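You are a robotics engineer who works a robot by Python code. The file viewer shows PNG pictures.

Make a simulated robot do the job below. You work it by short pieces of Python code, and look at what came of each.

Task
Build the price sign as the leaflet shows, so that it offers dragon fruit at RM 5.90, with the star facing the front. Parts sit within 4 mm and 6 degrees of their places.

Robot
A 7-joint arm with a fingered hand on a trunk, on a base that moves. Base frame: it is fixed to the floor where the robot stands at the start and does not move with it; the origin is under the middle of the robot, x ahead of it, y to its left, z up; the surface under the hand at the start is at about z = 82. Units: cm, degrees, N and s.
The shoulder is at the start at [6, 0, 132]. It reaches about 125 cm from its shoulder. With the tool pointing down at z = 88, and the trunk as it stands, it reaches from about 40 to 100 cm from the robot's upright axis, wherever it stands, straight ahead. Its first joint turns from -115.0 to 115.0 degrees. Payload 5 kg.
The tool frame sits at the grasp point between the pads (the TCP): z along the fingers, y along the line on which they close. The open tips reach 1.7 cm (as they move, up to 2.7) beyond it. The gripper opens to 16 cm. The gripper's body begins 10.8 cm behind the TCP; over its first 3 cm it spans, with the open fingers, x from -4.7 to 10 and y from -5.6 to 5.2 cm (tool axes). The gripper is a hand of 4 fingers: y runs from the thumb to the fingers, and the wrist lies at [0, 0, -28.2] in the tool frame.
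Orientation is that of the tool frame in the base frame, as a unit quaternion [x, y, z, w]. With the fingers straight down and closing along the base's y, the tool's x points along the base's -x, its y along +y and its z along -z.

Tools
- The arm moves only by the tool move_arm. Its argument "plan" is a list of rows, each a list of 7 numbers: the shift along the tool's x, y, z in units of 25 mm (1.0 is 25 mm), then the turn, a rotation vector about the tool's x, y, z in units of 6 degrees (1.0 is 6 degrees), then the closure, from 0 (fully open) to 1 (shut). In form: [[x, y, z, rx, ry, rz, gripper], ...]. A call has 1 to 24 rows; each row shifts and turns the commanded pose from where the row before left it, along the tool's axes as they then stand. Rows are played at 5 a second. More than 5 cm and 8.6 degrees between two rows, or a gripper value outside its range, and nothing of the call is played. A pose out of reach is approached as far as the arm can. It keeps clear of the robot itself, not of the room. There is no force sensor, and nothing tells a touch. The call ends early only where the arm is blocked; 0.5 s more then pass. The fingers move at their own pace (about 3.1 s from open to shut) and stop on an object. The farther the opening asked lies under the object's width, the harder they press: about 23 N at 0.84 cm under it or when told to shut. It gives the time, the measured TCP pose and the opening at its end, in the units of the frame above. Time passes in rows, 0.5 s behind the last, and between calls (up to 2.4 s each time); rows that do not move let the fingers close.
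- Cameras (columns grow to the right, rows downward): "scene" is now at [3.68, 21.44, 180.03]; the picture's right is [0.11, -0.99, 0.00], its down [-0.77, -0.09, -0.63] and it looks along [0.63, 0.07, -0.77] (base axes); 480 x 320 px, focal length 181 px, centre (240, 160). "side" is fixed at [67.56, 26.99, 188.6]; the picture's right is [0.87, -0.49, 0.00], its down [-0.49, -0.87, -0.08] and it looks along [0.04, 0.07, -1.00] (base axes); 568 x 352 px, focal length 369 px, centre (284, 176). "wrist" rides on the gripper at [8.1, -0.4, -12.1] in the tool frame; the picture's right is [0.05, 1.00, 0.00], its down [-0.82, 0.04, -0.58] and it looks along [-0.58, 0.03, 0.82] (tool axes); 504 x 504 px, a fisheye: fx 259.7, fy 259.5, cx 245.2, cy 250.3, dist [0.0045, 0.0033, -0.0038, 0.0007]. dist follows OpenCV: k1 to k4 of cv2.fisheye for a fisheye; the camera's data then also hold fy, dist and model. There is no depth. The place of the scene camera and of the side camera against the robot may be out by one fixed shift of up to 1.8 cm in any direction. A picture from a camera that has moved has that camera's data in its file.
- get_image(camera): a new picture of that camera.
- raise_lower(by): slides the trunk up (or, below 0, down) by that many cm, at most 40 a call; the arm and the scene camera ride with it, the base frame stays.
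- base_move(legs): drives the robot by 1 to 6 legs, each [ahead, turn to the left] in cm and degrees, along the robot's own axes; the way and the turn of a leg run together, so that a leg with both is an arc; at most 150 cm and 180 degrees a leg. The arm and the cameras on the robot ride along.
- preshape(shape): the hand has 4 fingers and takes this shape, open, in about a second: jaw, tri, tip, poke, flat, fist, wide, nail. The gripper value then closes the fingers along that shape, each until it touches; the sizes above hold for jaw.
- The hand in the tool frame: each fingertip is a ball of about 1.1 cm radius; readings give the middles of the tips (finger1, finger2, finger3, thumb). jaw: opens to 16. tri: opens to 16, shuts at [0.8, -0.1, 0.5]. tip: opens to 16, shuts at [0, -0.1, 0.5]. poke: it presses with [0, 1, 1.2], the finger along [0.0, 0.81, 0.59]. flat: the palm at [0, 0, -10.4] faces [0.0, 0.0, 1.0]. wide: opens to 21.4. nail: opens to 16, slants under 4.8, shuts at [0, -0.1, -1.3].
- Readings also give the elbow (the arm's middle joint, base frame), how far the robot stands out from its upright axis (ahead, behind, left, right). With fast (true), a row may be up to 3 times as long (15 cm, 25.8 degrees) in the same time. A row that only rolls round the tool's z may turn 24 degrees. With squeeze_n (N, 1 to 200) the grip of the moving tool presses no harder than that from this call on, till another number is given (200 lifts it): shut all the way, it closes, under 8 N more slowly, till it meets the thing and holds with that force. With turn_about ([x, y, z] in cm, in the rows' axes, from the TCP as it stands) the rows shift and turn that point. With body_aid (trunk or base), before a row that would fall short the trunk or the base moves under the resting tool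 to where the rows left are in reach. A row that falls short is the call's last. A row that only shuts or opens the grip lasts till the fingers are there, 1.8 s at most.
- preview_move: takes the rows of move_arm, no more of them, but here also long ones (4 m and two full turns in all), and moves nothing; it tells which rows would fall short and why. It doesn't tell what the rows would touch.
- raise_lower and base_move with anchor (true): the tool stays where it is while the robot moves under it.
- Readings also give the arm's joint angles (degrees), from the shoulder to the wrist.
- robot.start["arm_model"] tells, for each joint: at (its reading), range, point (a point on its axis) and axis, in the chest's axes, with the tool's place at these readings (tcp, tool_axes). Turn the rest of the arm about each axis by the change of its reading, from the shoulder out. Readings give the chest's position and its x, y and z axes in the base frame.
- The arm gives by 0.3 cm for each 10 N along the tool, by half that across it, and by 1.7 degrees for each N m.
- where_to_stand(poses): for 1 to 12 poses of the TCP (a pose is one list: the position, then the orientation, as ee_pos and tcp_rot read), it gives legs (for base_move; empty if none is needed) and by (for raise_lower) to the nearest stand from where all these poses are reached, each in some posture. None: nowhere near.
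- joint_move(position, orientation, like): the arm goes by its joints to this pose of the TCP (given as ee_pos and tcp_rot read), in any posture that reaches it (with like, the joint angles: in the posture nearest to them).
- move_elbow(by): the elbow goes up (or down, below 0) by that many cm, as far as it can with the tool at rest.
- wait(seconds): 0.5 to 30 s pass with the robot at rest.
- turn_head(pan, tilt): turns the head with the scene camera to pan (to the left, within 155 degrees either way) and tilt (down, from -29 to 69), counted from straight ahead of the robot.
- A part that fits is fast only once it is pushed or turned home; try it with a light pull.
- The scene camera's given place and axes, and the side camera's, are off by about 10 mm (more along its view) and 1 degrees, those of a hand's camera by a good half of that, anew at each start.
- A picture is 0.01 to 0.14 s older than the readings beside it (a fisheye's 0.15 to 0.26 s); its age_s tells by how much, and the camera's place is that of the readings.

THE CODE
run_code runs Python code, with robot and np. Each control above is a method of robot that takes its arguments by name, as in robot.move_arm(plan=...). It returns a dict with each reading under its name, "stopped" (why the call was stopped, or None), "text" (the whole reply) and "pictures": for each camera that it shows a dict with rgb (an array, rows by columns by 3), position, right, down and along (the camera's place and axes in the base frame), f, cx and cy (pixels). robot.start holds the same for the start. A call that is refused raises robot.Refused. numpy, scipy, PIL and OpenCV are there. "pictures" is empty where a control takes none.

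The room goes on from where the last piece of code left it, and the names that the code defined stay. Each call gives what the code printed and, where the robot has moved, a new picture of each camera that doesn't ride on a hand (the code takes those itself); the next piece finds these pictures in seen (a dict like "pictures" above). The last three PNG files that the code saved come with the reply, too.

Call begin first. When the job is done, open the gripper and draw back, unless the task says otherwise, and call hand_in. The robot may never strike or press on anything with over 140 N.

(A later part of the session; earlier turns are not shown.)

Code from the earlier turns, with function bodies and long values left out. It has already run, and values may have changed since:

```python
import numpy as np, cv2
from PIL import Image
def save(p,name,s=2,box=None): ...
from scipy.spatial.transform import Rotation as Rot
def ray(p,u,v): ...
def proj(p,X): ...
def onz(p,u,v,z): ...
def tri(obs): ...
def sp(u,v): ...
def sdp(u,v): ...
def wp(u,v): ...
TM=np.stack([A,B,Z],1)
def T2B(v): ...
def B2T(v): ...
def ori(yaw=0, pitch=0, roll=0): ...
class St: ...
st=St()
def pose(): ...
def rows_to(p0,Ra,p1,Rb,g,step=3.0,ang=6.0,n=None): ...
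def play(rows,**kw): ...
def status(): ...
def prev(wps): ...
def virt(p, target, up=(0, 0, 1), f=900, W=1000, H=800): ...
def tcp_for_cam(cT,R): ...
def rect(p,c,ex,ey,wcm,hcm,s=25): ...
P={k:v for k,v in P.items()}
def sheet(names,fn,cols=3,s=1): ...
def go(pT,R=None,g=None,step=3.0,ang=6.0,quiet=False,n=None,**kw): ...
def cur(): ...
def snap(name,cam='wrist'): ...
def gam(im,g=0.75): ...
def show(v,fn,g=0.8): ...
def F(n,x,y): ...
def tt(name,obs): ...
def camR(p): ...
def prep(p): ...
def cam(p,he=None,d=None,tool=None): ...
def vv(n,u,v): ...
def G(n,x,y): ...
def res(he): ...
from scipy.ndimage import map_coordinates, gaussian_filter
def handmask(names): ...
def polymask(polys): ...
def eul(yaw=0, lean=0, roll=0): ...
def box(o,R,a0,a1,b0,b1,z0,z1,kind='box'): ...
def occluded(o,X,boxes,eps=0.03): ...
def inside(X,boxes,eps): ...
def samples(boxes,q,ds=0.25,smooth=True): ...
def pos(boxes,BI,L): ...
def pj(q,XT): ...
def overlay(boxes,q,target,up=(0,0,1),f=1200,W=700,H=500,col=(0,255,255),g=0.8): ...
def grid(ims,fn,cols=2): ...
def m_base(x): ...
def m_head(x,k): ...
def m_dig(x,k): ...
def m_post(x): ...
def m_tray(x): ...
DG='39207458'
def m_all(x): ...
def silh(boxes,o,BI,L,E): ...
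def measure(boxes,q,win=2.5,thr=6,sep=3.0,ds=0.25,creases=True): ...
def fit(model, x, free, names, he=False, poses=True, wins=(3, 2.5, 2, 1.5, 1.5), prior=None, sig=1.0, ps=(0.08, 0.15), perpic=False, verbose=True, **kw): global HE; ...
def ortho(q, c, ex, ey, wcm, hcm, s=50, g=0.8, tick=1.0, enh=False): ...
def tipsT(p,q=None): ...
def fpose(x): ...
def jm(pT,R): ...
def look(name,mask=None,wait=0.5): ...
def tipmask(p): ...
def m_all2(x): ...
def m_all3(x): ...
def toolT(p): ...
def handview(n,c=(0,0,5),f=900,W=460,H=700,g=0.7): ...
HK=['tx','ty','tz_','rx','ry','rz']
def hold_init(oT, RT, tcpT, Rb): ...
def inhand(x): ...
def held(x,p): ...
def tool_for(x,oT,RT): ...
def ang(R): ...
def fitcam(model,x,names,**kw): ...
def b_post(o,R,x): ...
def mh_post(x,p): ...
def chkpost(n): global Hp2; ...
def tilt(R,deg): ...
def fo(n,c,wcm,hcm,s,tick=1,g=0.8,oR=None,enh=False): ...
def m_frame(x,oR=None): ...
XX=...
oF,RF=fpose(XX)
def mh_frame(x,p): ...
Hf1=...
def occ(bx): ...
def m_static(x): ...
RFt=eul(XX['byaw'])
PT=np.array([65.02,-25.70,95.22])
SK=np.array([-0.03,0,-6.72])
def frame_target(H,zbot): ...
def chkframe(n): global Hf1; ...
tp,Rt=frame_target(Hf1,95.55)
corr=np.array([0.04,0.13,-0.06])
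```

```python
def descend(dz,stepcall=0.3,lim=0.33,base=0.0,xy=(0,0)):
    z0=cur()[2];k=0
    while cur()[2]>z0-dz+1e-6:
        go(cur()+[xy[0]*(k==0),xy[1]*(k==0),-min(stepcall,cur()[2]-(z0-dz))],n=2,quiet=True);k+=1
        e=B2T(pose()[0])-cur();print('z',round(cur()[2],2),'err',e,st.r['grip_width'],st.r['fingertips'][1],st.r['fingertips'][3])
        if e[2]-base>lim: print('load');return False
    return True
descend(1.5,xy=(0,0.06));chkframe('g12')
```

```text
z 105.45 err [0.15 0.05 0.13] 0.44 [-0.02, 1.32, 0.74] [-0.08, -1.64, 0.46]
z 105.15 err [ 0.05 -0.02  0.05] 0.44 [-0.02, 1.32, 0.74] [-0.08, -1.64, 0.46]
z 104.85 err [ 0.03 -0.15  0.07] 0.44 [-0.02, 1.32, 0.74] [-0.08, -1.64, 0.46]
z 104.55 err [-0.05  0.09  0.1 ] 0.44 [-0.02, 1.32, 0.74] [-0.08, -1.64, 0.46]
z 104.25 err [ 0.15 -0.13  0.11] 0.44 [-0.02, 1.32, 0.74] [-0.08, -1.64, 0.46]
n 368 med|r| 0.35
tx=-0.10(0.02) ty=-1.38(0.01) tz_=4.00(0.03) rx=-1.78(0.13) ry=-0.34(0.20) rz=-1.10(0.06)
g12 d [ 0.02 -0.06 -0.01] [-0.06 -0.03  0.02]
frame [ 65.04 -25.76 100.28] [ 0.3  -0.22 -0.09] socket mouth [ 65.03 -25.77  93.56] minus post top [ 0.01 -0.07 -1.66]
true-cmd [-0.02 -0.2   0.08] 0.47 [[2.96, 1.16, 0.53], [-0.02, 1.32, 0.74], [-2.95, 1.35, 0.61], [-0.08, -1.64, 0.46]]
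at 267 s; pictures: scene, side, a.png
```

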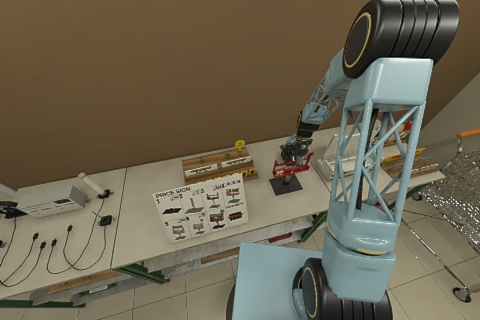

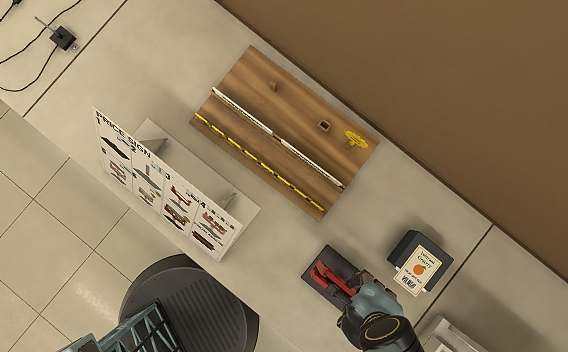

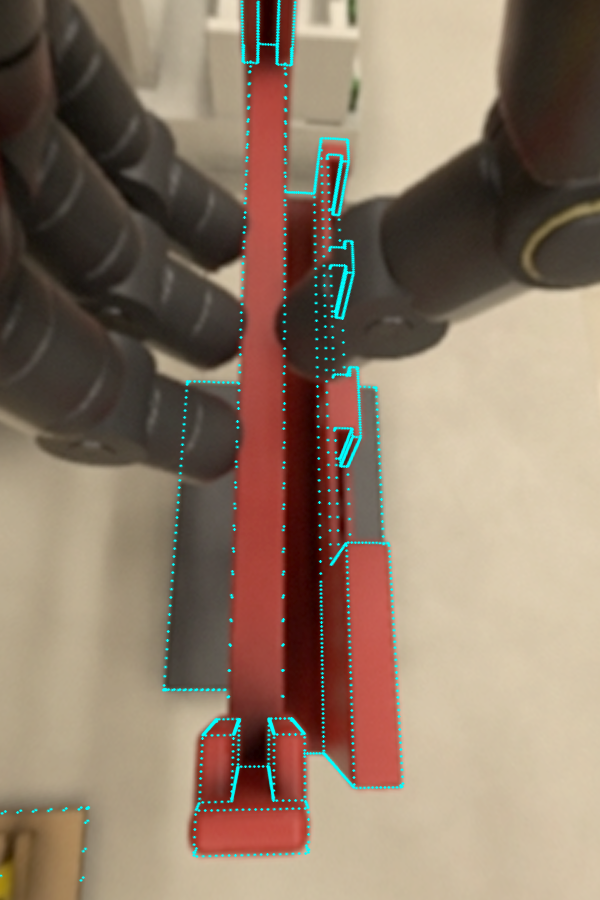

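```python
descend(2.6,lim=0.7);chkframe('g13')
```

```text
z 103.95 err [ 0.11 -0.05 -0.01] 0.47 [-0.02, 1.32, 0.74] [-0.08, -1.64, 0.46]
z 103.65 err [ 0.08 -0.04 -0.07] 0.47 [-0.02, 1.32, 0.74] [-0.08, -1.64, 0.46]
z 103.35 err [ 0.01 -0.16 -0.01] 0.47 [-0.02, 1.32, 0.74] [-0.08, -1.64, 0.46]
z 103.05 err [ 0.08 -0.02  0.08] 0.47 [-0.02, 1.32, 0.74] [-0.08, -1.64, 0.46]
z 102.75 err [0.25 0.02 0.34] 0.49 [-0.02, 1.32, 0.74] [-0.08, -1.64, 0.46]
z 102.45 err [ 0.21 -0.08  0.61] 0.54 [-0.02, 1.32, 0.74] [-0.08, -1.64, 0.46]
z 102.15 err [ 0.21 -0.04  0.87] 0.58 [-0.02, 1.32, 0.74] [-0.08, -1.64, 0.46]
load
n 378 med|r| 0.41
tx=-0.08(0.02) ty=-1.39(0.01) tz_=3.82(0.04) rx=-1.50(0.13) ry=-0.11(0.22) rz=-1.06(0.06)
g13 d [ 0.01  0.04 -0.06] [ 0.01 -0.01  0.03]
frame [ 65.21 -25.8   99.04] [0.35 0.14 0.27] socket mouth [ 65.17 -25.77  92.32] minus post top [ 0.15 -0.07 -2.9 ]
true-cmd [ 0.17 -0.26  0.75] 0.58 [[2.96, 1.16, 0.53], [-0.02, 1.32, 0.74], [-2.99, 1.38, 0.57], [-0.08, -1.64, 0.46]]
at 273 s; pictures: scene, side, a.png
```

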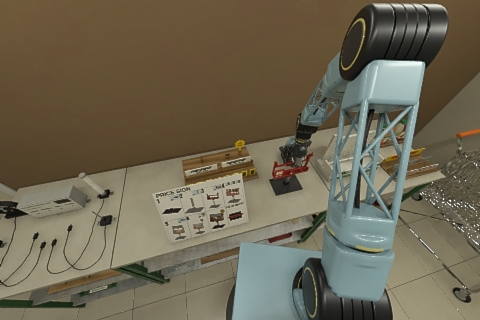

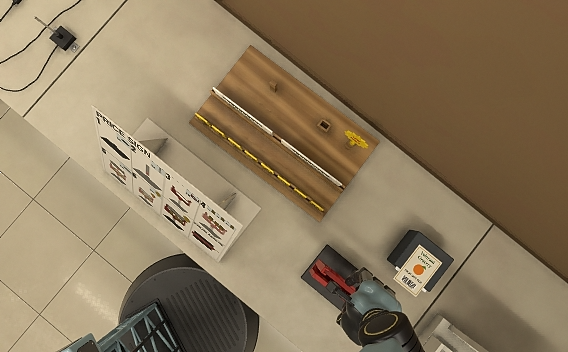

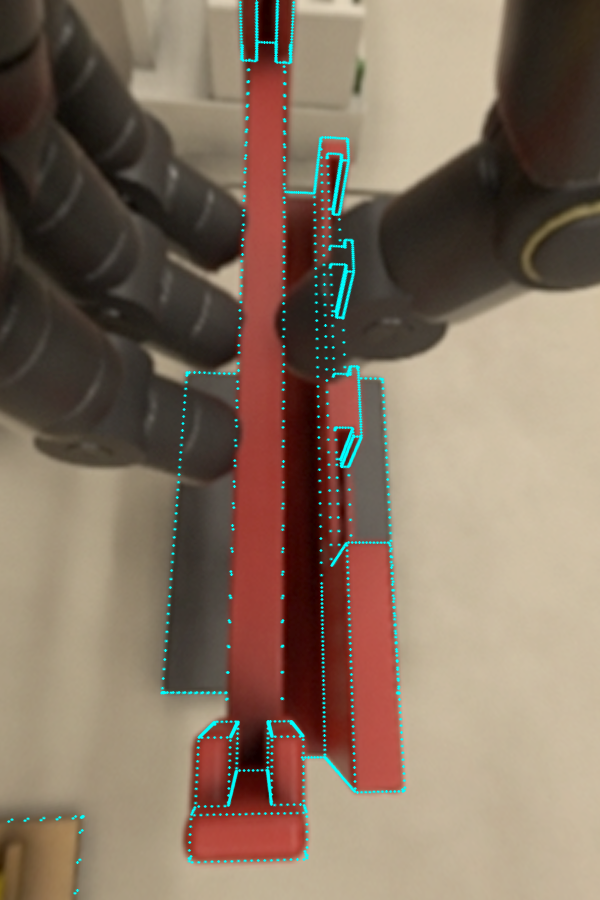

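```python
go([*cur()[:2],102.85],step=0.3)
go(cur(),g=0.8);look('h0',wait=1)
go([*cur()[:2],108],step=1);
go([64,-31,112],ori(-90,0),g=0.6);look('h1')
go([63.5,-37,112],ori(-90,0));look('h2')
go([64,-27,114],ori(-45,0),g=0.2);look('h3')
go([61,-26,113],ori(0,20),g=0);look('h4')
go([64,-25,114],ori(45,0),g=0.2);look('h5')
go([63.5,-25,112],ori(90,0),g=0.6);look('h6')
go([63.5,-17,112],ori(90,0));look('h7')
XX.update(fa=65.08,fb=-25.75,fz=99.0,fyaw=0.2,flean=0,froll=0)
hn=['h0','h1','h2','h3','h4','h5','h6','h7']
def m_now(x): return m_static(x)+m_frame(x)
XX=fit(m_now,XX,['fa','fb','fz','fyaw','flean','froll','ba','bb','byaw'],hn,wins=(3,2,1.5),thr=5)
grid([overlay(m_now(XX),cam(P[n]),[65,-25.7,98],f=520,W=700,H=600) for n in('h3','h4')],'a.png');status()
grid([fo(n,[-0.5,0,0],22,4,64) for n in('h1','h2','h6','h7')],'b.png',1)
```

```text
at [ 66.52 -25.54 103.05] err [ 0.22 -0.04  0.2 ] rot [-0.08  0.12 -0.31] grip 0.54
at [ 66.44 -25.55 102.74] err [ 0.14 -0.06 -0.11] rot [-0.05  0.28 -0.31] grip 3.19
at [ 66.45 -25.54 107.98] err [ 0.15 -0.05 -0.02] rot [-0.08  0.12 -0.31] grip 3.19
at [ 64.14 -31.05 111.91] err [ 0.14 -0.05 -0.09] rot [-0.13  0.19  0.01] grip 6.31
at [ 63.64 -36.9  111.99] err [ 0.14  0.1  -0.01] rot [0.03 0.16 0.01] grip 6.32
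at [ 64.08 -27.11 113.81] err [ 0.08 -0.11 -0.19] rot [ 0.19 -0.13 -0.04] grip 12.85
at [ 61.22 -26.12 113.08] err [ 0.22 -0.12  0.08] rot [-0.19 -0.14  0.01] grip 15.99
at [ 64.09 -25.14 113.91] err [ 0.09 -0.14 -0.09] rot [-0.11 -0.02  0.24] grip 12.79
at [ 63.69 -24.96 111.99] err [ 0.19  0.04 -0.01] rot [ 0.06 -0.09  0.1 ] grip 6.47
at [ 63.62 -17.13 112.01] err [ 0.12 -0.13  0.01] rot [-0.09 -0.06 -0.15] grip 6.4
n 5322 med|r| 0.24
fa=65.05(0.02) fb=-25.70(0.02) fz=99.01(0.03) fyaw=0.27(0.05) flean=-0.42(0.09) froll=-0.28(0.10) ba=65.03(0.02) bb=-25.72(0.02) byaw=-0.14(0.10)
T pos [ 63.65 -17.1  112.01] grip 6.4 joints [34.7, 36.3, 53.3, 120.1, -42.5, 44.7, -155.8] t 294.1
at 294 s; pictures: scene, side, a.png, b.png
```

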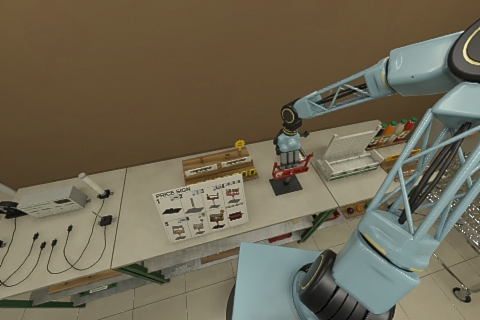

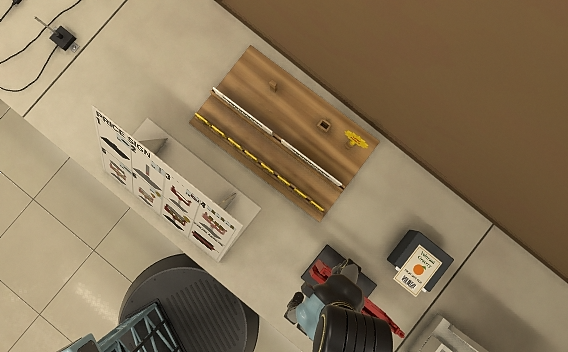

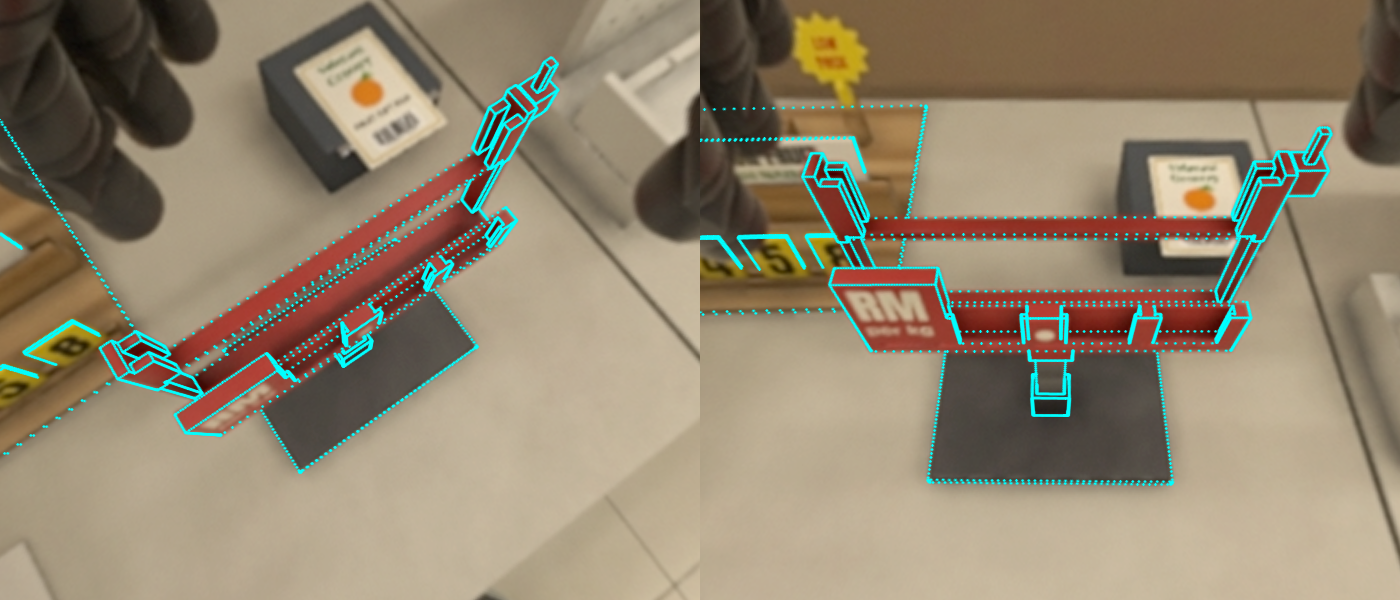

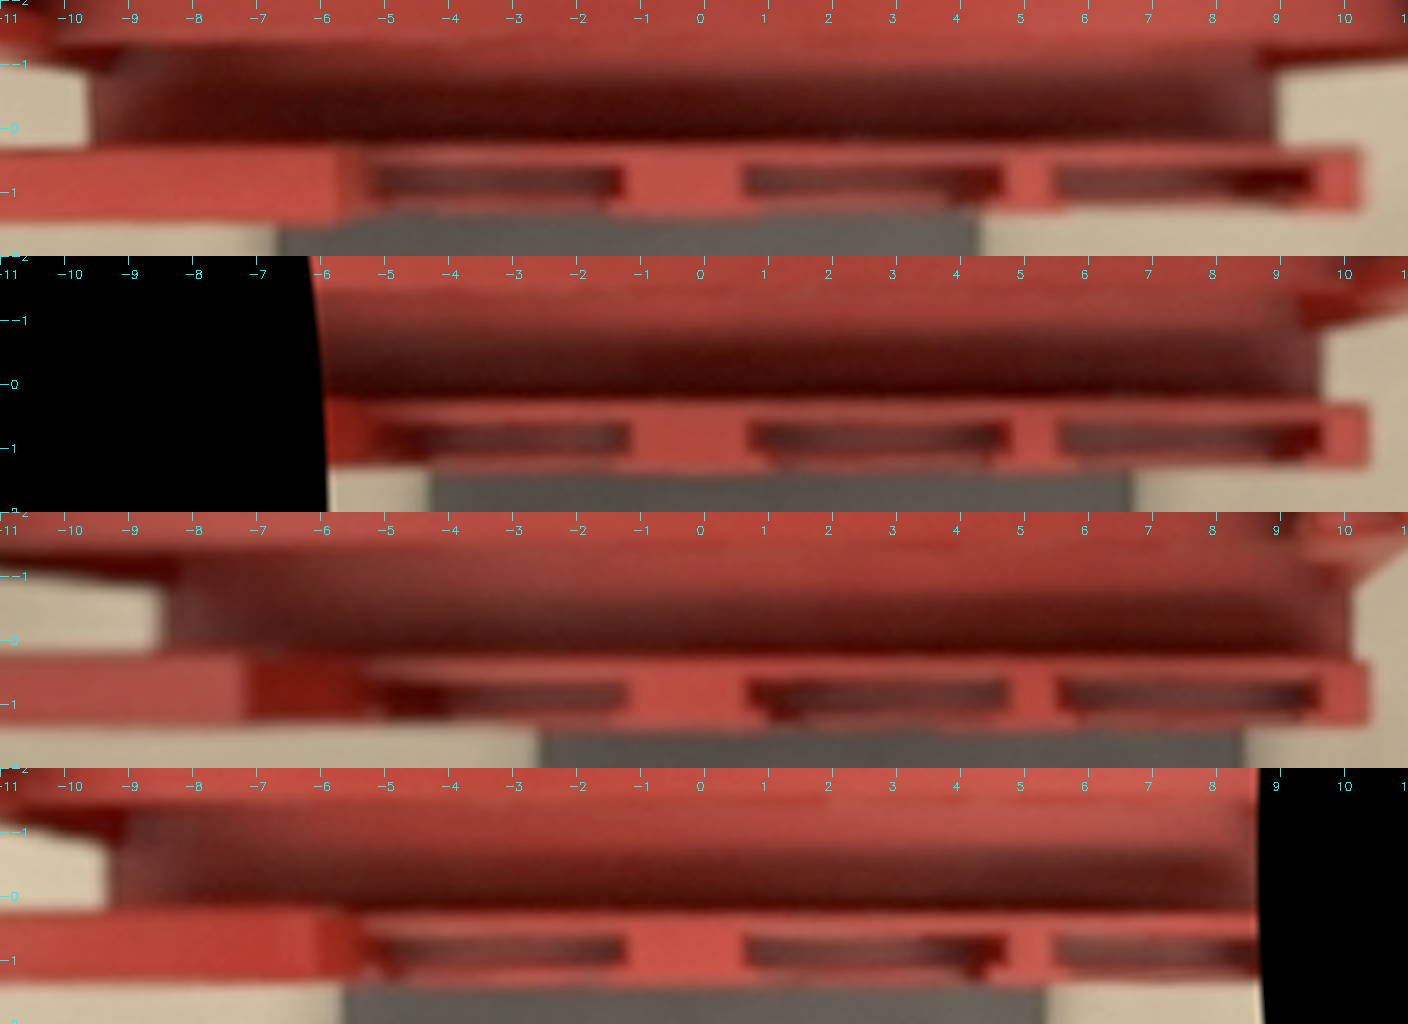

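```python
XX.update(s1=3.28,s2=-2.70,s3=-7.58)
q=cam(P['w0'],tool=(np.zeros(3),np.eye(3)))
for nm,(x,y) in dict(ring=(829,457),ringR=(884,440),ringB=(825,491),dj=(703,530)).items():
    o,d=ray(q,503-x/2,503-y/2)
    print(nm,[ (o+d*(xx-o[0])/d[0]) for xx in(1.2,1.5)])
print(tri([(cam(P['c9']),503-393,503-384),(cam(P['c8']),503-381,503-293),(cam(P['f0']),503-393,503-338)]))
Image.fromarray(np.hstack([ortho(cam(P[n]),[62,22,82.6],[0,-1,0],[-1,0,0],50,24,14,tick=5) for n in('c8','f0')])).save('a.png')
for k,obs in dict(g1=[('c9',393,384),('c8',381,293),('f0',393,338)],g1top=[('c9',496,352),('f0',492,286)],g2=[('c8',397,427),('f0',408,476)]).items():
    X,e=tri([(cam(P[n]),503-x,503-y) for n,x,y in obs]);print(k,B2T(X),e)
```

```text
ring [array([ 1.2 , -6.38, -4.99]), array([ 1.5 , -6.11, -5.32])]
ringR [array([ 1.2 , -7.58, -5.71]), array([ 1.5 , -7.25, -6.  ])]
ringB [array([ 1.2 , -6.9 , -3.78]), array([ 1.5 , -6.6 , -4.15])]
dj [array([ 1.2 , -4.18, -1.94]), array([ 1.5 , -3.99, -2.39])]
(array([56.27, 35.11, 81.53]), [0.27, 0.75, 0.83])
g1 [65.23 12.04 81.53] [0.27, 0.75, 0.83]
g1top [ 64.12  13.4  104.48] [0.74, 0.74]
g2 [64.49 37.78 81.52] [0.1, 0.1]
at 294 s; pictures: a.png
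```

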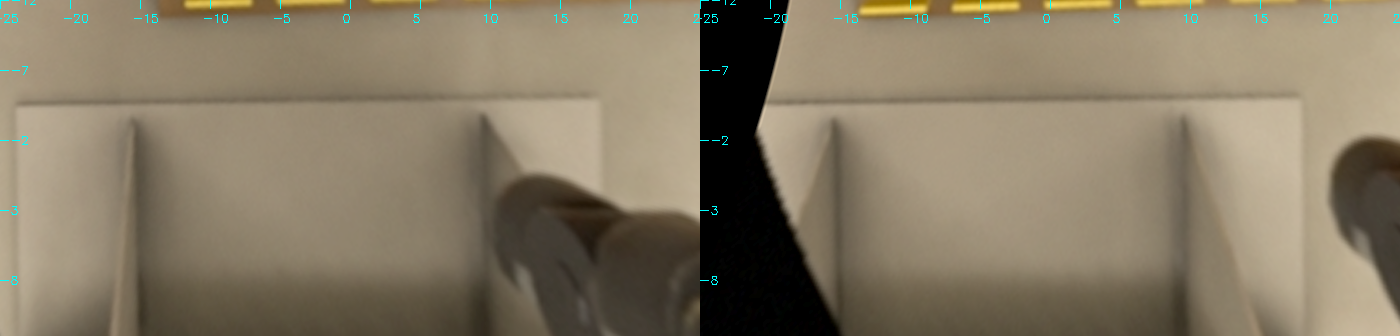

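```python
def onb(q,u,v,b):
    o,d=ray(q,u,v);o=B2T(o);d=B2T(d);return o+d*(b-o[1])/d[1]
for x,y in[(330,604),(260,540),(190,472)]: print(onb(cam(P['w0']),503-x/2,503-y/2,12.3))
go([72,-8,116],ori(91.9,0))
st.r=robot.preshape(shape='tip');st.g=0
Rd=tilt(ori(91.9,0),-3.5)
def dig_grasp(k,off=0.0,depth=0.6,R=None):
    R=Rd if R is None else R
    o=np.array([XX['d'+k+'a'],XX['d'+k+'b'],XX['d'+k+'z']]);RR=eul(1.9,2.5)
    c=o+RR@np.array([0,off,-depth]);return c-B2T(R@np.array([0,-0.05,0.48])),o,RR
td,o5,R5=dig_grasp('5');print(td)
go([77,-2,108],Rd,g=0.85,squeeze_n=12)
jm(td+[0,0,12],Rd)
go(td+[0,0,3],step=1.5);look('d5a');
fitcam(m_now,XX,['d5a']);t_,R_=toolT(P['d5a']);print('true-cmd',t_-cur(),tipsT(P['d5a']))
im=overlay(m_now(XX),cam(P['d5a']),td,up=(0,1,0),f=500,W=1200,H=800);Image.fromarray(im).save('a.png');status()
```

```text
[66.05 12.3  82.54]
[63.59 12.3  93.39]
[ 61.52  12.3  101.62]
at [ 72.27  -8.02 115.99] err [ 0.27 -0.02 -0.01] rot [-0.2   0.28 -0.4 ] grip 6.4
[77.22 -1.67 88.8 ]
at [ 77.21  -1.84 108.02] err [0.21 0.16 0.02] rot [-0.14  0.25  0.11] grip 10.41
jm [ 77.22  -1.61 100.78] err [ 0.01  0.06 -0.02] rot [-0.17  0.09  0.12] None
at [77.3  -1.71 91.94] err [ 0.09 -0.04  0.14] rot [-0.17  0.09  0.12] grip 2.47
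d5a d [0.01 0.   0.1 ] [-0.13  0.01 -0.08]
true-cmd [-0.19 -0.04  0.32] [[64.74 -5.16 94.43]
 [74.78 -1.83 91.68]
 [64.53  0.84 94.35]
 [79.48 -1.63 91.63]]
T pos [77.31 -1.69 91.93] grip 2.47 joints [3.9, 61.6, 38.7, 97.8, -52.3, 44.6, -141.5] t 301.1
at 301 s; pictures: scene, side, a.png
```

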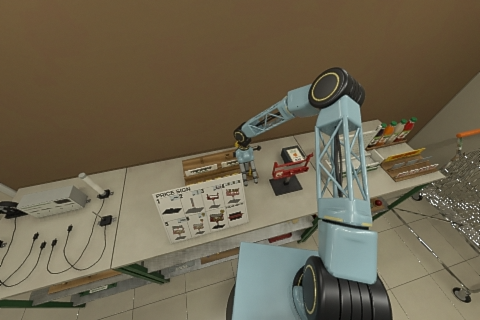

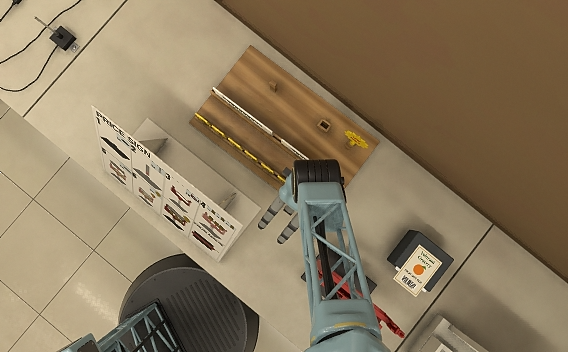

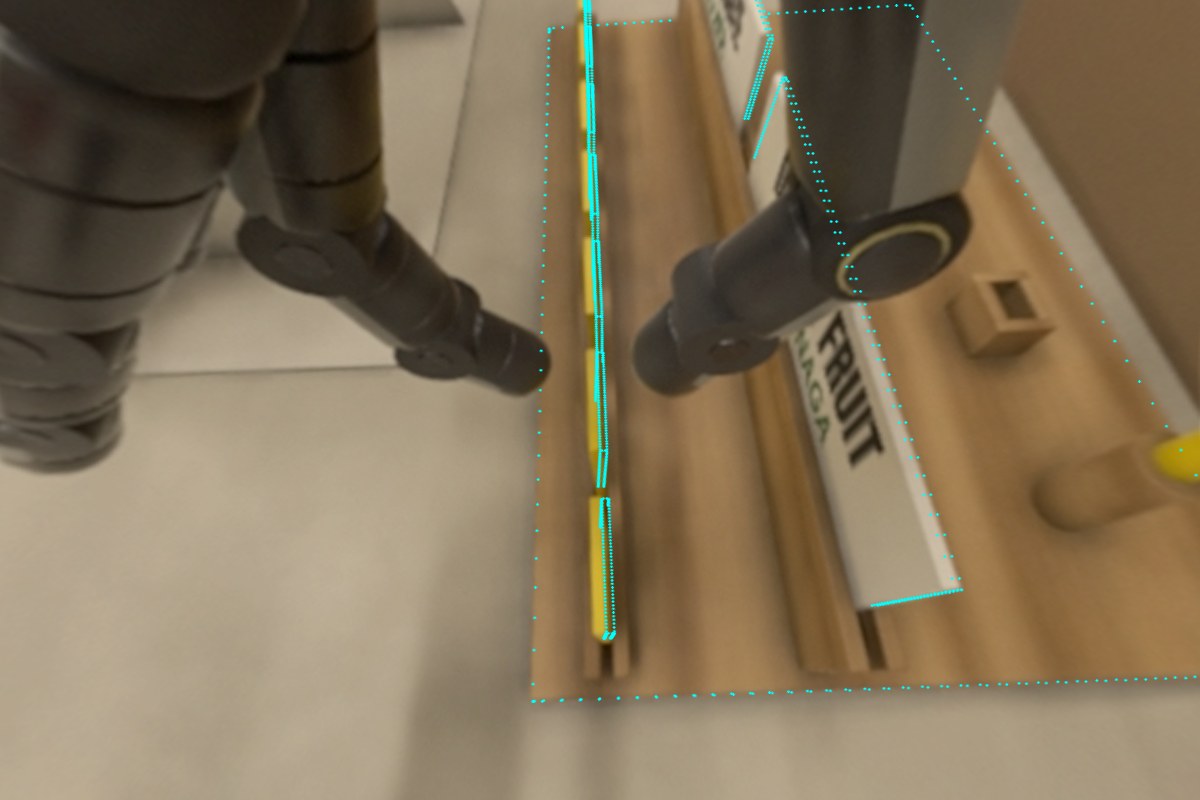

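```python
P['d5a']['d']=np.zeros(6)
go(td+[0,0,2.0],step=1.5);look('d5b')
for k in DG: XX['d'+k+'lean']=0;XX['d'+k+'a']-=0.04;XX['d'+k+'yaw']=1.9
XX.update(dt=0.4,ht=0.35,DFlean=1,PGlean=1)
def m_tr(x): return m_tray(x)+m_head(x,'DF')+m_head(x,'PG')+sum([m_dig(x,'d'+k) for k in DG],[])
fr=['dt','dw','ht','hwid','DFa','DFb','DFz','DFlean','PGa','PGb','PGz','PGlean']+['d'+k+s for k in DG for s in('a','b','z','lean')]
XX=fit(m_tr,XX,fr,['d5a','d5b','w0','c0','c2','c3','c4','c5','c7','c8','c9','f0','f1','f2','f3','f4','b0','b2','b5','p0','p1'],wins=(3,2,1.5),sep=2.5)
for n in('d5a','d5b'):
    t_,R_=toolT(P[n]);print('true-cmd',t_-B2T(P[n]['cmd'][0]),tipsT(P[n]))
grid([overlay(m_tr(XX),cam(P[n]),td+[0,-2,0],up=(0,1,0),f=1000,W=500,H=900) for n in('d5a','d5b')],'a.png')
```

```text
at [77.28 -1.69 90.93] err [ 0.06 -0.02  0.13] rot [-0.17  0.09  0.12] grip 2.47
n 6959 med|r| 0.24
dt=0.18(0.02) dw=3.92(0.02) ht=0.13(0.02) hwid=19.70(0.03) DFa=85.20(0.01) DFb=1.28(0.02) DFz=92.40(0.03) DFlean=2.75(0.71) PGa=84.44(0.02) PGb=23.90(0.03) PGz=92.37(0.04) PGlean=3.02(0.78) d3a=76.14(0.06) d3b=31.89(0.05) d3z=88.93(0.11) d3lean=2.42(1.66) d9a=76.38(0.03) d9b=26.30(0.04) d9z=88.97(0.07) d9lean=0.83(1.74) d2a=76.56(0.03) d2b=20.68(0.04) d2z=88.96(0.07) d2lean=1.09(1.49) d0a=76.75(0.03) d0b=15.10(0.03) d0z=88.97(0.06) d0lean=1.30(1.05) d7a=76.92(0.03) d7b=9.49(0.03) d7z=88.95(0.05) d7lean=1.34(0.82) d4a=77.10(0.02) d4b=3.92(0.02) d4z=88.95(0.04) d4lean=1.50(0.69) d5a=77.27(0.02) d5b=-1.67(0.02) d5z=88.95(0.04) d5lean=2.62(0.54) d8a=77.45(0.02) d8b=-7.26(0.02) d8z=88.95(0.04) d8lean=2.62(0.67)
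true-cmd [-0.18 -0.08  0.19] [[64.75 -5.22 94.3 ]
 [74.79 -1.88 91.55]
 [64.53  0.78 94.23]
 [79.49 -1.67 91.5 ]]
true-cmd [ 0.04 -0.04  0.05] [[64.97 -5.15 93.17]
 [75.01 -1.83 90.41]
 [64.76  0.84 93.1 ]
 [79.71 -1.64 90.36]]
at 302 s; pictures: scene, side, a.png
```

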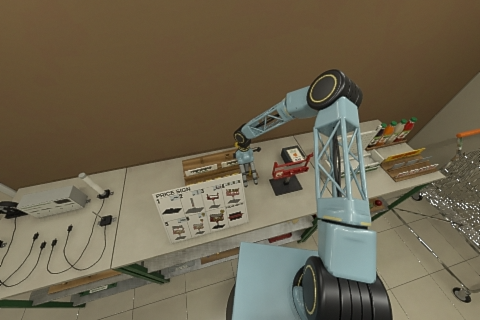

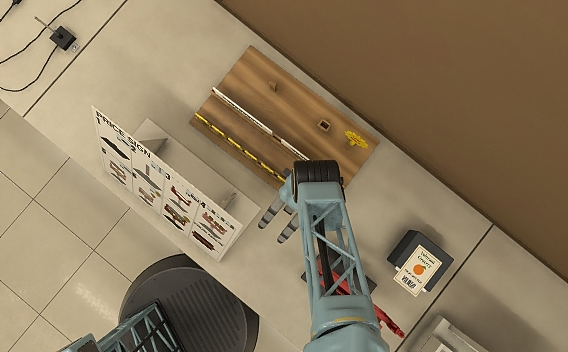

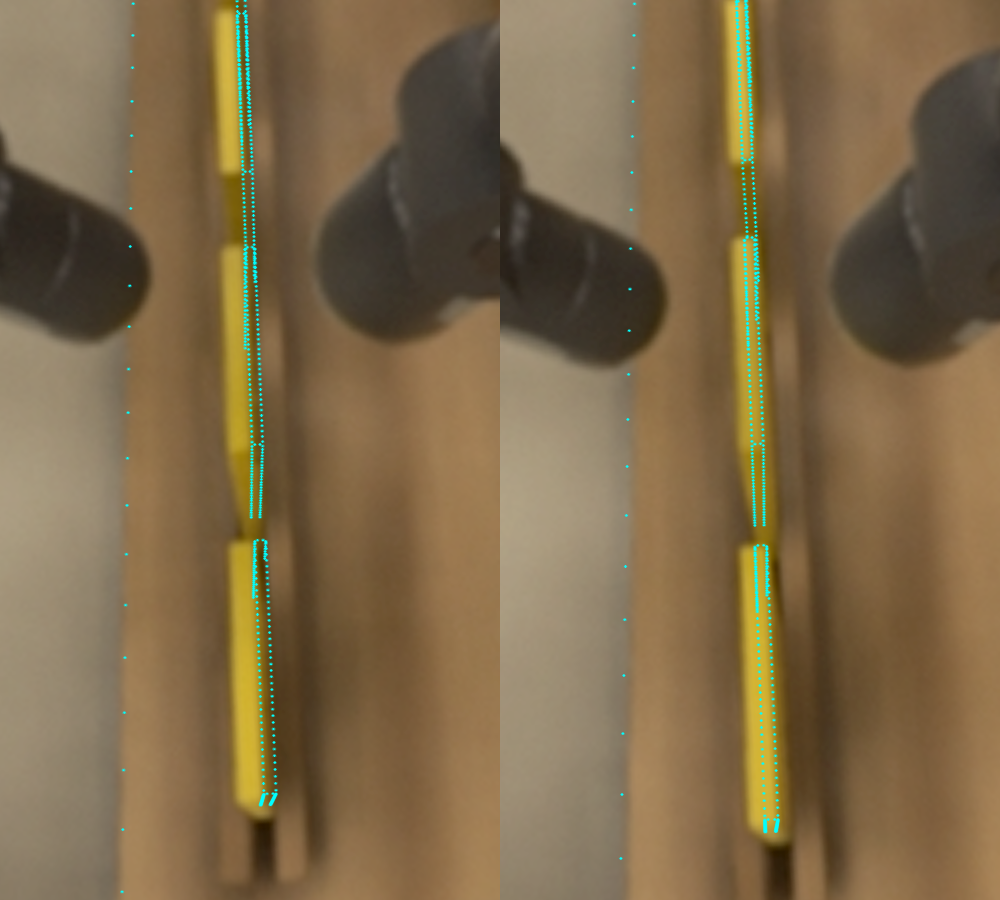

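```python
XX.update(dt=0.35,ht=0.35,dw=4.0)
def sample(q,XT):
    uv=pj(q,XT);im=np.asarray(q['rgb']).astype(float)
    return np.stack([map_coordinates(im[...,c],[uv[...,1],uv[...,0]],order=3,mode='nearest') for c in range(3)],-1)
def ridge(q,o,R,bs,z=0,half=0.7,chan=lambda c:c[...,0]+c[...,1]):
    # centre and width of a bright strip across local a, at stations bs, in the plane z of frame (o,R)
    s=np.arange(-half,half+1e-6,0.01);out=[]
    for b in bs:
        X=np.array([[o+R@np.array([a,b+db,z]) for a in s] for db in(-.1,0,.1)]);f=chan(sample(q,X)).mean(0)
        k=f.argmax();l=k;r=k;tl=(f[k]+f[max(0,k-45):k+1].min())/2;tr=(f[k]+f[k:k+46].min())/2
        while l>0 and f[l]>tl: l-=1
        while r<len(s)-1 and f[r]>tr: r+=1
        out.append((b,(s[l]+s[r])/2,s[r]-s[l]))
    return np.array(out)
for n in('d5a','d5b'):
    P[n]['d']=np.zeros(6);q=cam(P[n]);o=np.array([77.27,-1.67,88.95]);R=eul(1.9)
    rr=ridge(q,o,R,[-7,-5.6,-4.2,-1.5,-0.7,0,0.7,1.5,4.2,5.6]);print(rr.T)
    print('tool-cmd',toolT(P[n])[0]-B2T(P[n]['cmd'][0]),tipsT(P[n])[[1,3]])
grid([ortho(cam(P[n]),o,-R[:,1],-R[:,0],16,2.6,85,tick=0.5) for n in('d5a','d5b')],'a.png',1)
```

```text
[[-7.   -5.6  -4.2  -1.5  -0.7   0.    0.7   1.5   4.2   5.6 ]
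 [-0.3  -0.31 -0.31 -0.31 -0.31 -0.3  -0.31 -0.3  -0.3  -0.31]
 [ 0.42  0.44  0.42  0.42  0.41  0.41  0.42  0.43  0.41  0.43]]
tool-cmd [-0.2  -0.04  0.22] [[74.77 -1.83 91.58]
 [79.47 -1.63 91.53]]
[[-7.   -5.6  -4.2  -1.5  -0.7   0.    0.7   1.5   4.2   5.6 ]
 [-0.13 -0.13 -0.13 -0.11 -0.11 -0.12 -0.12 -0.12 -0.13 -0.11]
 [ 0.43  0.41  0.42  0.41  0.41  0.42  0.41  0.41  0.42  0.41]]
tool-cmd [ 0.01 -0.05 -0.02] [[74.98 -1.84 90.35]
 [79.68 -1.64 90.3 ]]
at 302 s; pictures: a.png
```

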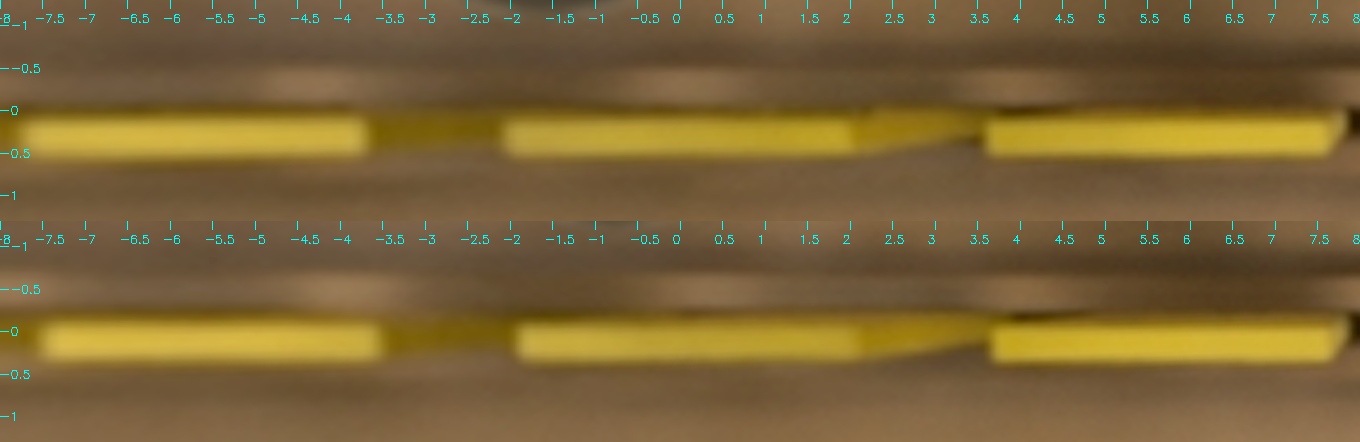

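```python
XX.update(dt=0.4,ht=0.4)
for k in DG: XX['d'+k+'a']-=0.08;XX['d'+k+'lean']=0
tg=np.array([td[0]-0.09,td[1],88.75])
go(tg,step=0.7);go(cur(),g=0.93,squeeze_n=10);look('d5c')
go(cur(),g=1.0,squeeze_n=10);look('d5d',wait=1.5);print(st.r['grip_width'],st.r['fingertips'])
go(tg+[0,0,3.5],step=0.4);look('d5e');print(st.r['grip_width'],st.r['fingertips'])
go(tg+[0,0,10],step=1);look('d5f');print(st.r['grip_width'],st.r['fingertips'])
grid([handview(n,(0,0,2.5),f=1000,W=350,H=700) for n in('d5c','d5d','d5e','d5f')],'a.png',4)
```

```text
at [77.17 -1.8  88.64] err [ 0.05 -0.12 -0.11] rot [-0.17  0.09  0.12] grip 2.47
at [76.95 -1.72 88.77] err [-0.17 -0.05  0.02] rot [-0.17  0.09  0.12] grip 0.97
at [76.95 -1.72 88.76] err [-0.17 -0.05  0.01] rot [-0.17  0.09  0.12] grip 0.05
0.05 [[3.0, 10.31, 0.12], [-0.01, 1.09, 0.56], [-3.05, 9.65, 0.31], [-0.05, -1.16, 0.44]]
at [77.23 -1.68 92.11] err [ 0.1  -0.01 -0.14] rot [-0.17  0.09  0.12] grip 0.05
0.05 [[3.0, 10.31, 0.12], [-0.01, 1.09, 0.56], [-2.91, 9.43, 0.51], [-0.05, -1.16, 0.44]]
at [77.09 -1.51 98.65] err [-0.03  0.16 -0.1 ] rot [-0.17  0.09  0.12] grip 0.05
0.05 [[3.0, 10.31, 0.12], [-0.01, 1.09, 0.56], [-2.91, 9.43, 0.51], [-0.05, -1.16, 0.44]]
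at 312 s; pictures: scene, side, a.png
```

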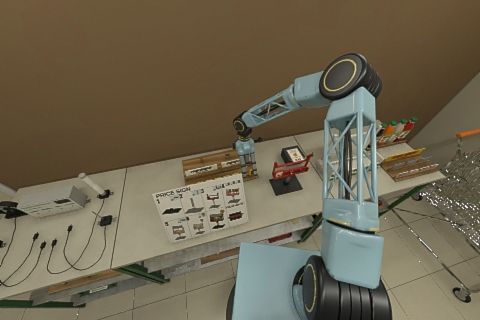

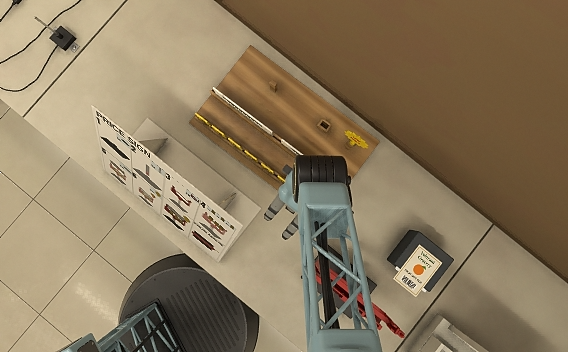

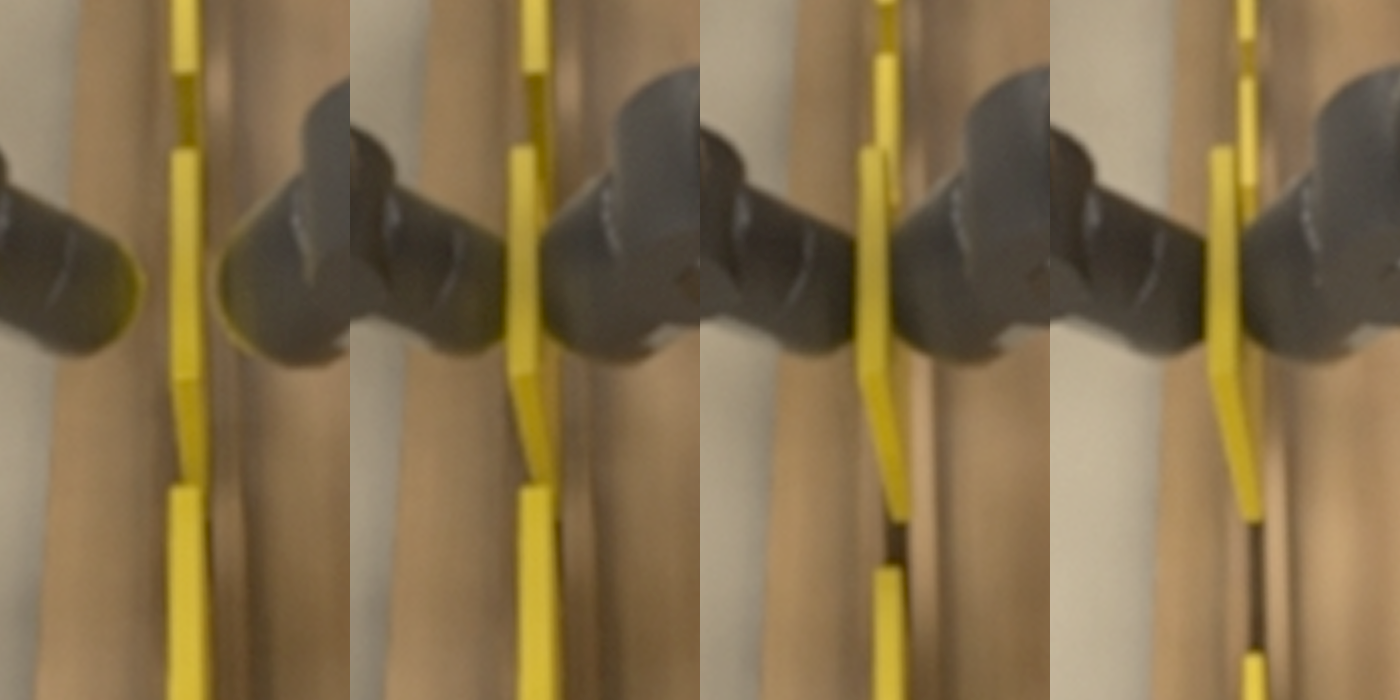

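```python
def ychan(n,f=lambda c:c[...,1]-c[...,2]):
    p=dict(P[n]);c=f(np.asarray(P[n]['rgb']).astype(float))
    p['rgb']=np.stack([c]*3,-1)/np.sqrt(3);p['cache']={};P[n+'y']=p;return n+'y'
def b_dig(o,R,x): return [box(o,R,-x['dt']/2,x['dt']/2,-x['dw']/2,x['dw']/2,-x['dh'],0)]
def mh_dig(x,p): return b_dig(*held(x,p),x)
go([77,-4,116],step=2);go([76,-18,116],step=2);look('d5g')
Hd=hold_init([77.17,-1.67,88.95],eul(1.9),tg+[0,0,0.05],Rd);Hd.update(dt=0.4,dw=4.0,dh=6.2);Hd['ty']+=0.12;Hd['rx']=2.5
n=ychan('d5g')
Hd1=fit(mh_dig,Hd,HK+['dh','dt'],[n],poses=False,perpic=True,wins=(4,3,2,1.5),prior=dict(tx=0.1,tz_=0.15,dh=0.3,dt=0.1,ry=1),creases=False,ds=0.12)
o,R=held(Hd1,P['d5g']);print(o,ang(R))
def hv(n,bx,c=(0,0,2.5),f=1800,W=500,H=900):
    p=P[n];t_,R_=toolT(p);return overlay(bx,cam(p),t_+B2T(R_@np.array(c)),up=B2T(-R_[:,0]),f=f,W=W,H=H)
grid([hv('d5g',mh_dig(Hd1,P['d5g']),(0,0,1.5)),handview('d5g',(0,0,1.5),1800,500,900)],'a.png')
```

```text
at [ 77.13  -3.84 116.1 ] err [0.13 0.16 0.1 ] rot [-0.04 -0.1   0.02] grip 0.05
at [ 75.94 -17.97 116.  ] err [-0.06  0.03  0.  ] rot [-0.1  -0.    0.21] grip 0.05
n 82 med|r| 0.18
tx=-0.04(0.09) ty=0.06(0.04) tz_=-0.19(0.14) rx=2.33(0.74) ry=-0.18(0.95) rz=-0.81(0.93) dh=6.15(0.28) dt=0.35(0.05)
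[ 75.73 -17.92 116.28] [ 2.81 -2.31  0.09]
at 317 s; pictures: scene, side, a.png
```

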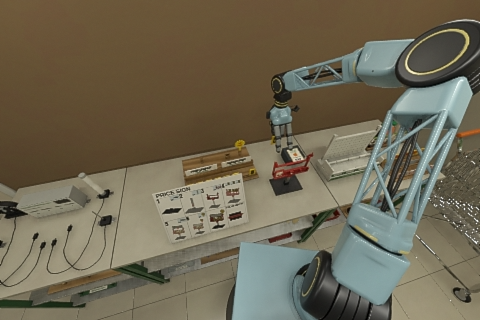

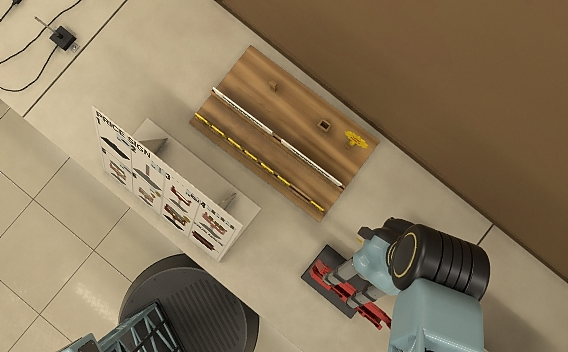

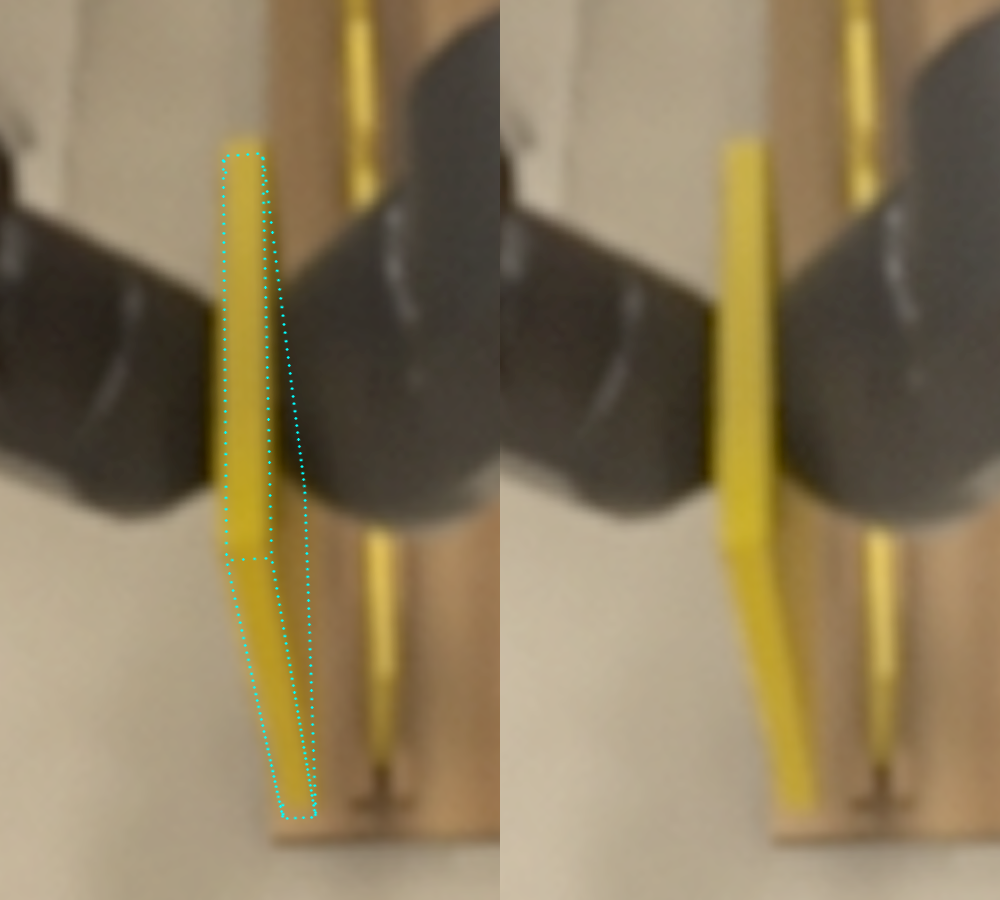

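```python
RX90=Rot.from_euler('x',90,degrees=True).as_matrix()
def rim(o,R,t,w,h,side=-1):
    c=o+R@np.array([0,0,-h/2]);R2=R@(RX90 if side<0 else RX90.T)
    return [(c,R,np.array([t/2,w/2,h/2]),'ghost'),(c,R2,np.array([t/2,h/2,w/2]),'ghost')]
def mh_rim(x,p): return rim(*held(x,p),x['dt'],x['dw'],x['dh'])
def nomask(n):
    p=dict(P[n]);p.pop('mask');P[n+'n']=p;return n+'n'
Hd1['dt']=0.4;Hd1['tz_']=-0.25;Hd1['tx']=-0.1
for n in['d5g','d5f']:
    H_=fit(mh_rim,Hd1,HK+['dh','dt'],[nomask(n)],poses=False,perpic=True,wins=(3,2,1.5),prior=dict(tx=0.1,tz_=0.15,dh=0.3,dt=0.1,ry=0.7),ds=0.1,sep=0,thr=4)
    o,R=held(H_,P[n]);print(o,ang(R))
    if n=='d5g': Hd2=H_
def slot_pose(s,depth,dh):
    o,R=fpose(XX);return o+R@np.array([-1.30,XX[s],dh-depth]),R
tp,Rt=tool_for(Hd2,*slot_pose('s1',-2.5,Hd2['dh']));print(tp,ang(TM.T@Rt@ori(90).T@TM))
go([tp[0],tp[1],116],Rt,step=2);go(tp,step=1.2);status()
def chkdig(n,s,show=True):
    global Hd2
    look(n)
    Hd2=fit(mh_rim,Hd2,HK,[nomask(n)],poses=False,perpic=True,wins=(2.5,2,1.5),prior=dict(tx=0.05,tz_=0.1,ry=0.5),ds=0.1,sep=0,thr=4)
    fitcam(lambda x:m_frame(x)+m_base(x)+occ(mh_dig(Hd2,P[n])),XX,[n],thr=5,ps=(0.12,0.15))
    o,R=held(Hd2,P[n]);of,Rf_=fpose(XX);bot=Rf_.T@(o-R[:,2]*Hd2['dh']-of)-[-1.30,XX[s],0]
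    print('digit bottom rel. slot mouth',bot,'angles',ang(Rf_.T@R))
    t_,R_=toolT(P[n]);print('true-cmd',t_-cur(),st.r['grip_width'],st.r['fingertips'][1],st.r['fingertips'][3])
    if show:
        c=of+Rf_@np.array([-1.3,XX[s]-0.5,1.5])
        grid([overlay(m_frame(XX)+mh_rim(Hd2,P[n]),cam(P[n]),c,up=(0,1,0),f=2000,W=600,H=900),gam(virt(cam(P[n]),c,up=(0,1,0),f=2000,W=600,H=900)['rgb'],0.7)],'a.png')
    return bot,ang(Rf_.T@R)
bot,an=chkdig('d5h','s1')
```

```text
n 172 med|r| 0.31
tx=-0.11(0.07) ty=0.09(0.01) tz_=-0.27(0.11) rx=2.50(0.52) ry=-0.20(0.65) rz=-0.48(0.52) dh=6.17(0.26) dt=0.39(0.02)
[ 75.71 -17.84 116.37] [ 2.48 -2.49  0.09]
n 166 med|r| 0.28
tx=-0.11(0.07) ty=0.08(0.01) tz_=-0.30(0.10) rx=2.66(0.55) ry=-0.13(0.62) rz=0.62(0.55) dh=6.23(0.21) dt=0.40(0.02)
[77.04 -1.57 99.06] [ 1.39 -2.62 -0.03]
[ 63.73 -22.5  107.37] [-0.24  5.58 -0.52]
at [ 63.62 -22.43 116.05] err [-0.11  0.07  0.05] rot [-0.12  0.24  0.2 ] grip 0.05
at [ 63.57 -22.33 107.25] err [-0.16  0.17 -0.12] rot [-0.09 -0.02  0.1 ] grip 0.05
T pos [ 63.57 -22.33 107.25] grip 0.05 joints [33.4, 42.6, 47.7, 114.9, -44.4, 49.0, -159.9] t 321.1
n 171 med|r| 0.27
tx=-0.11(0.04) ty=0.08(0.01) tz_=-0.27(0.08) rx=2.70(0.43) ry=-0.09(0.45) rz=-0.55(0.48)
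d5h d [-0.03  0.03 -0.  ] [0.03 0.21 0.02]
digit bottom rel. slot mouth [-0.12  0.03  2.37] angles [ 0.22 -0.11 -0.06]
true-cmd [-0.13  0.04 -0.14] 0.05 [0.02, 0.92, 0.59] [-0.05, -1.16, 0.44]
at 322 s; pictures: scene, side, a.png
```

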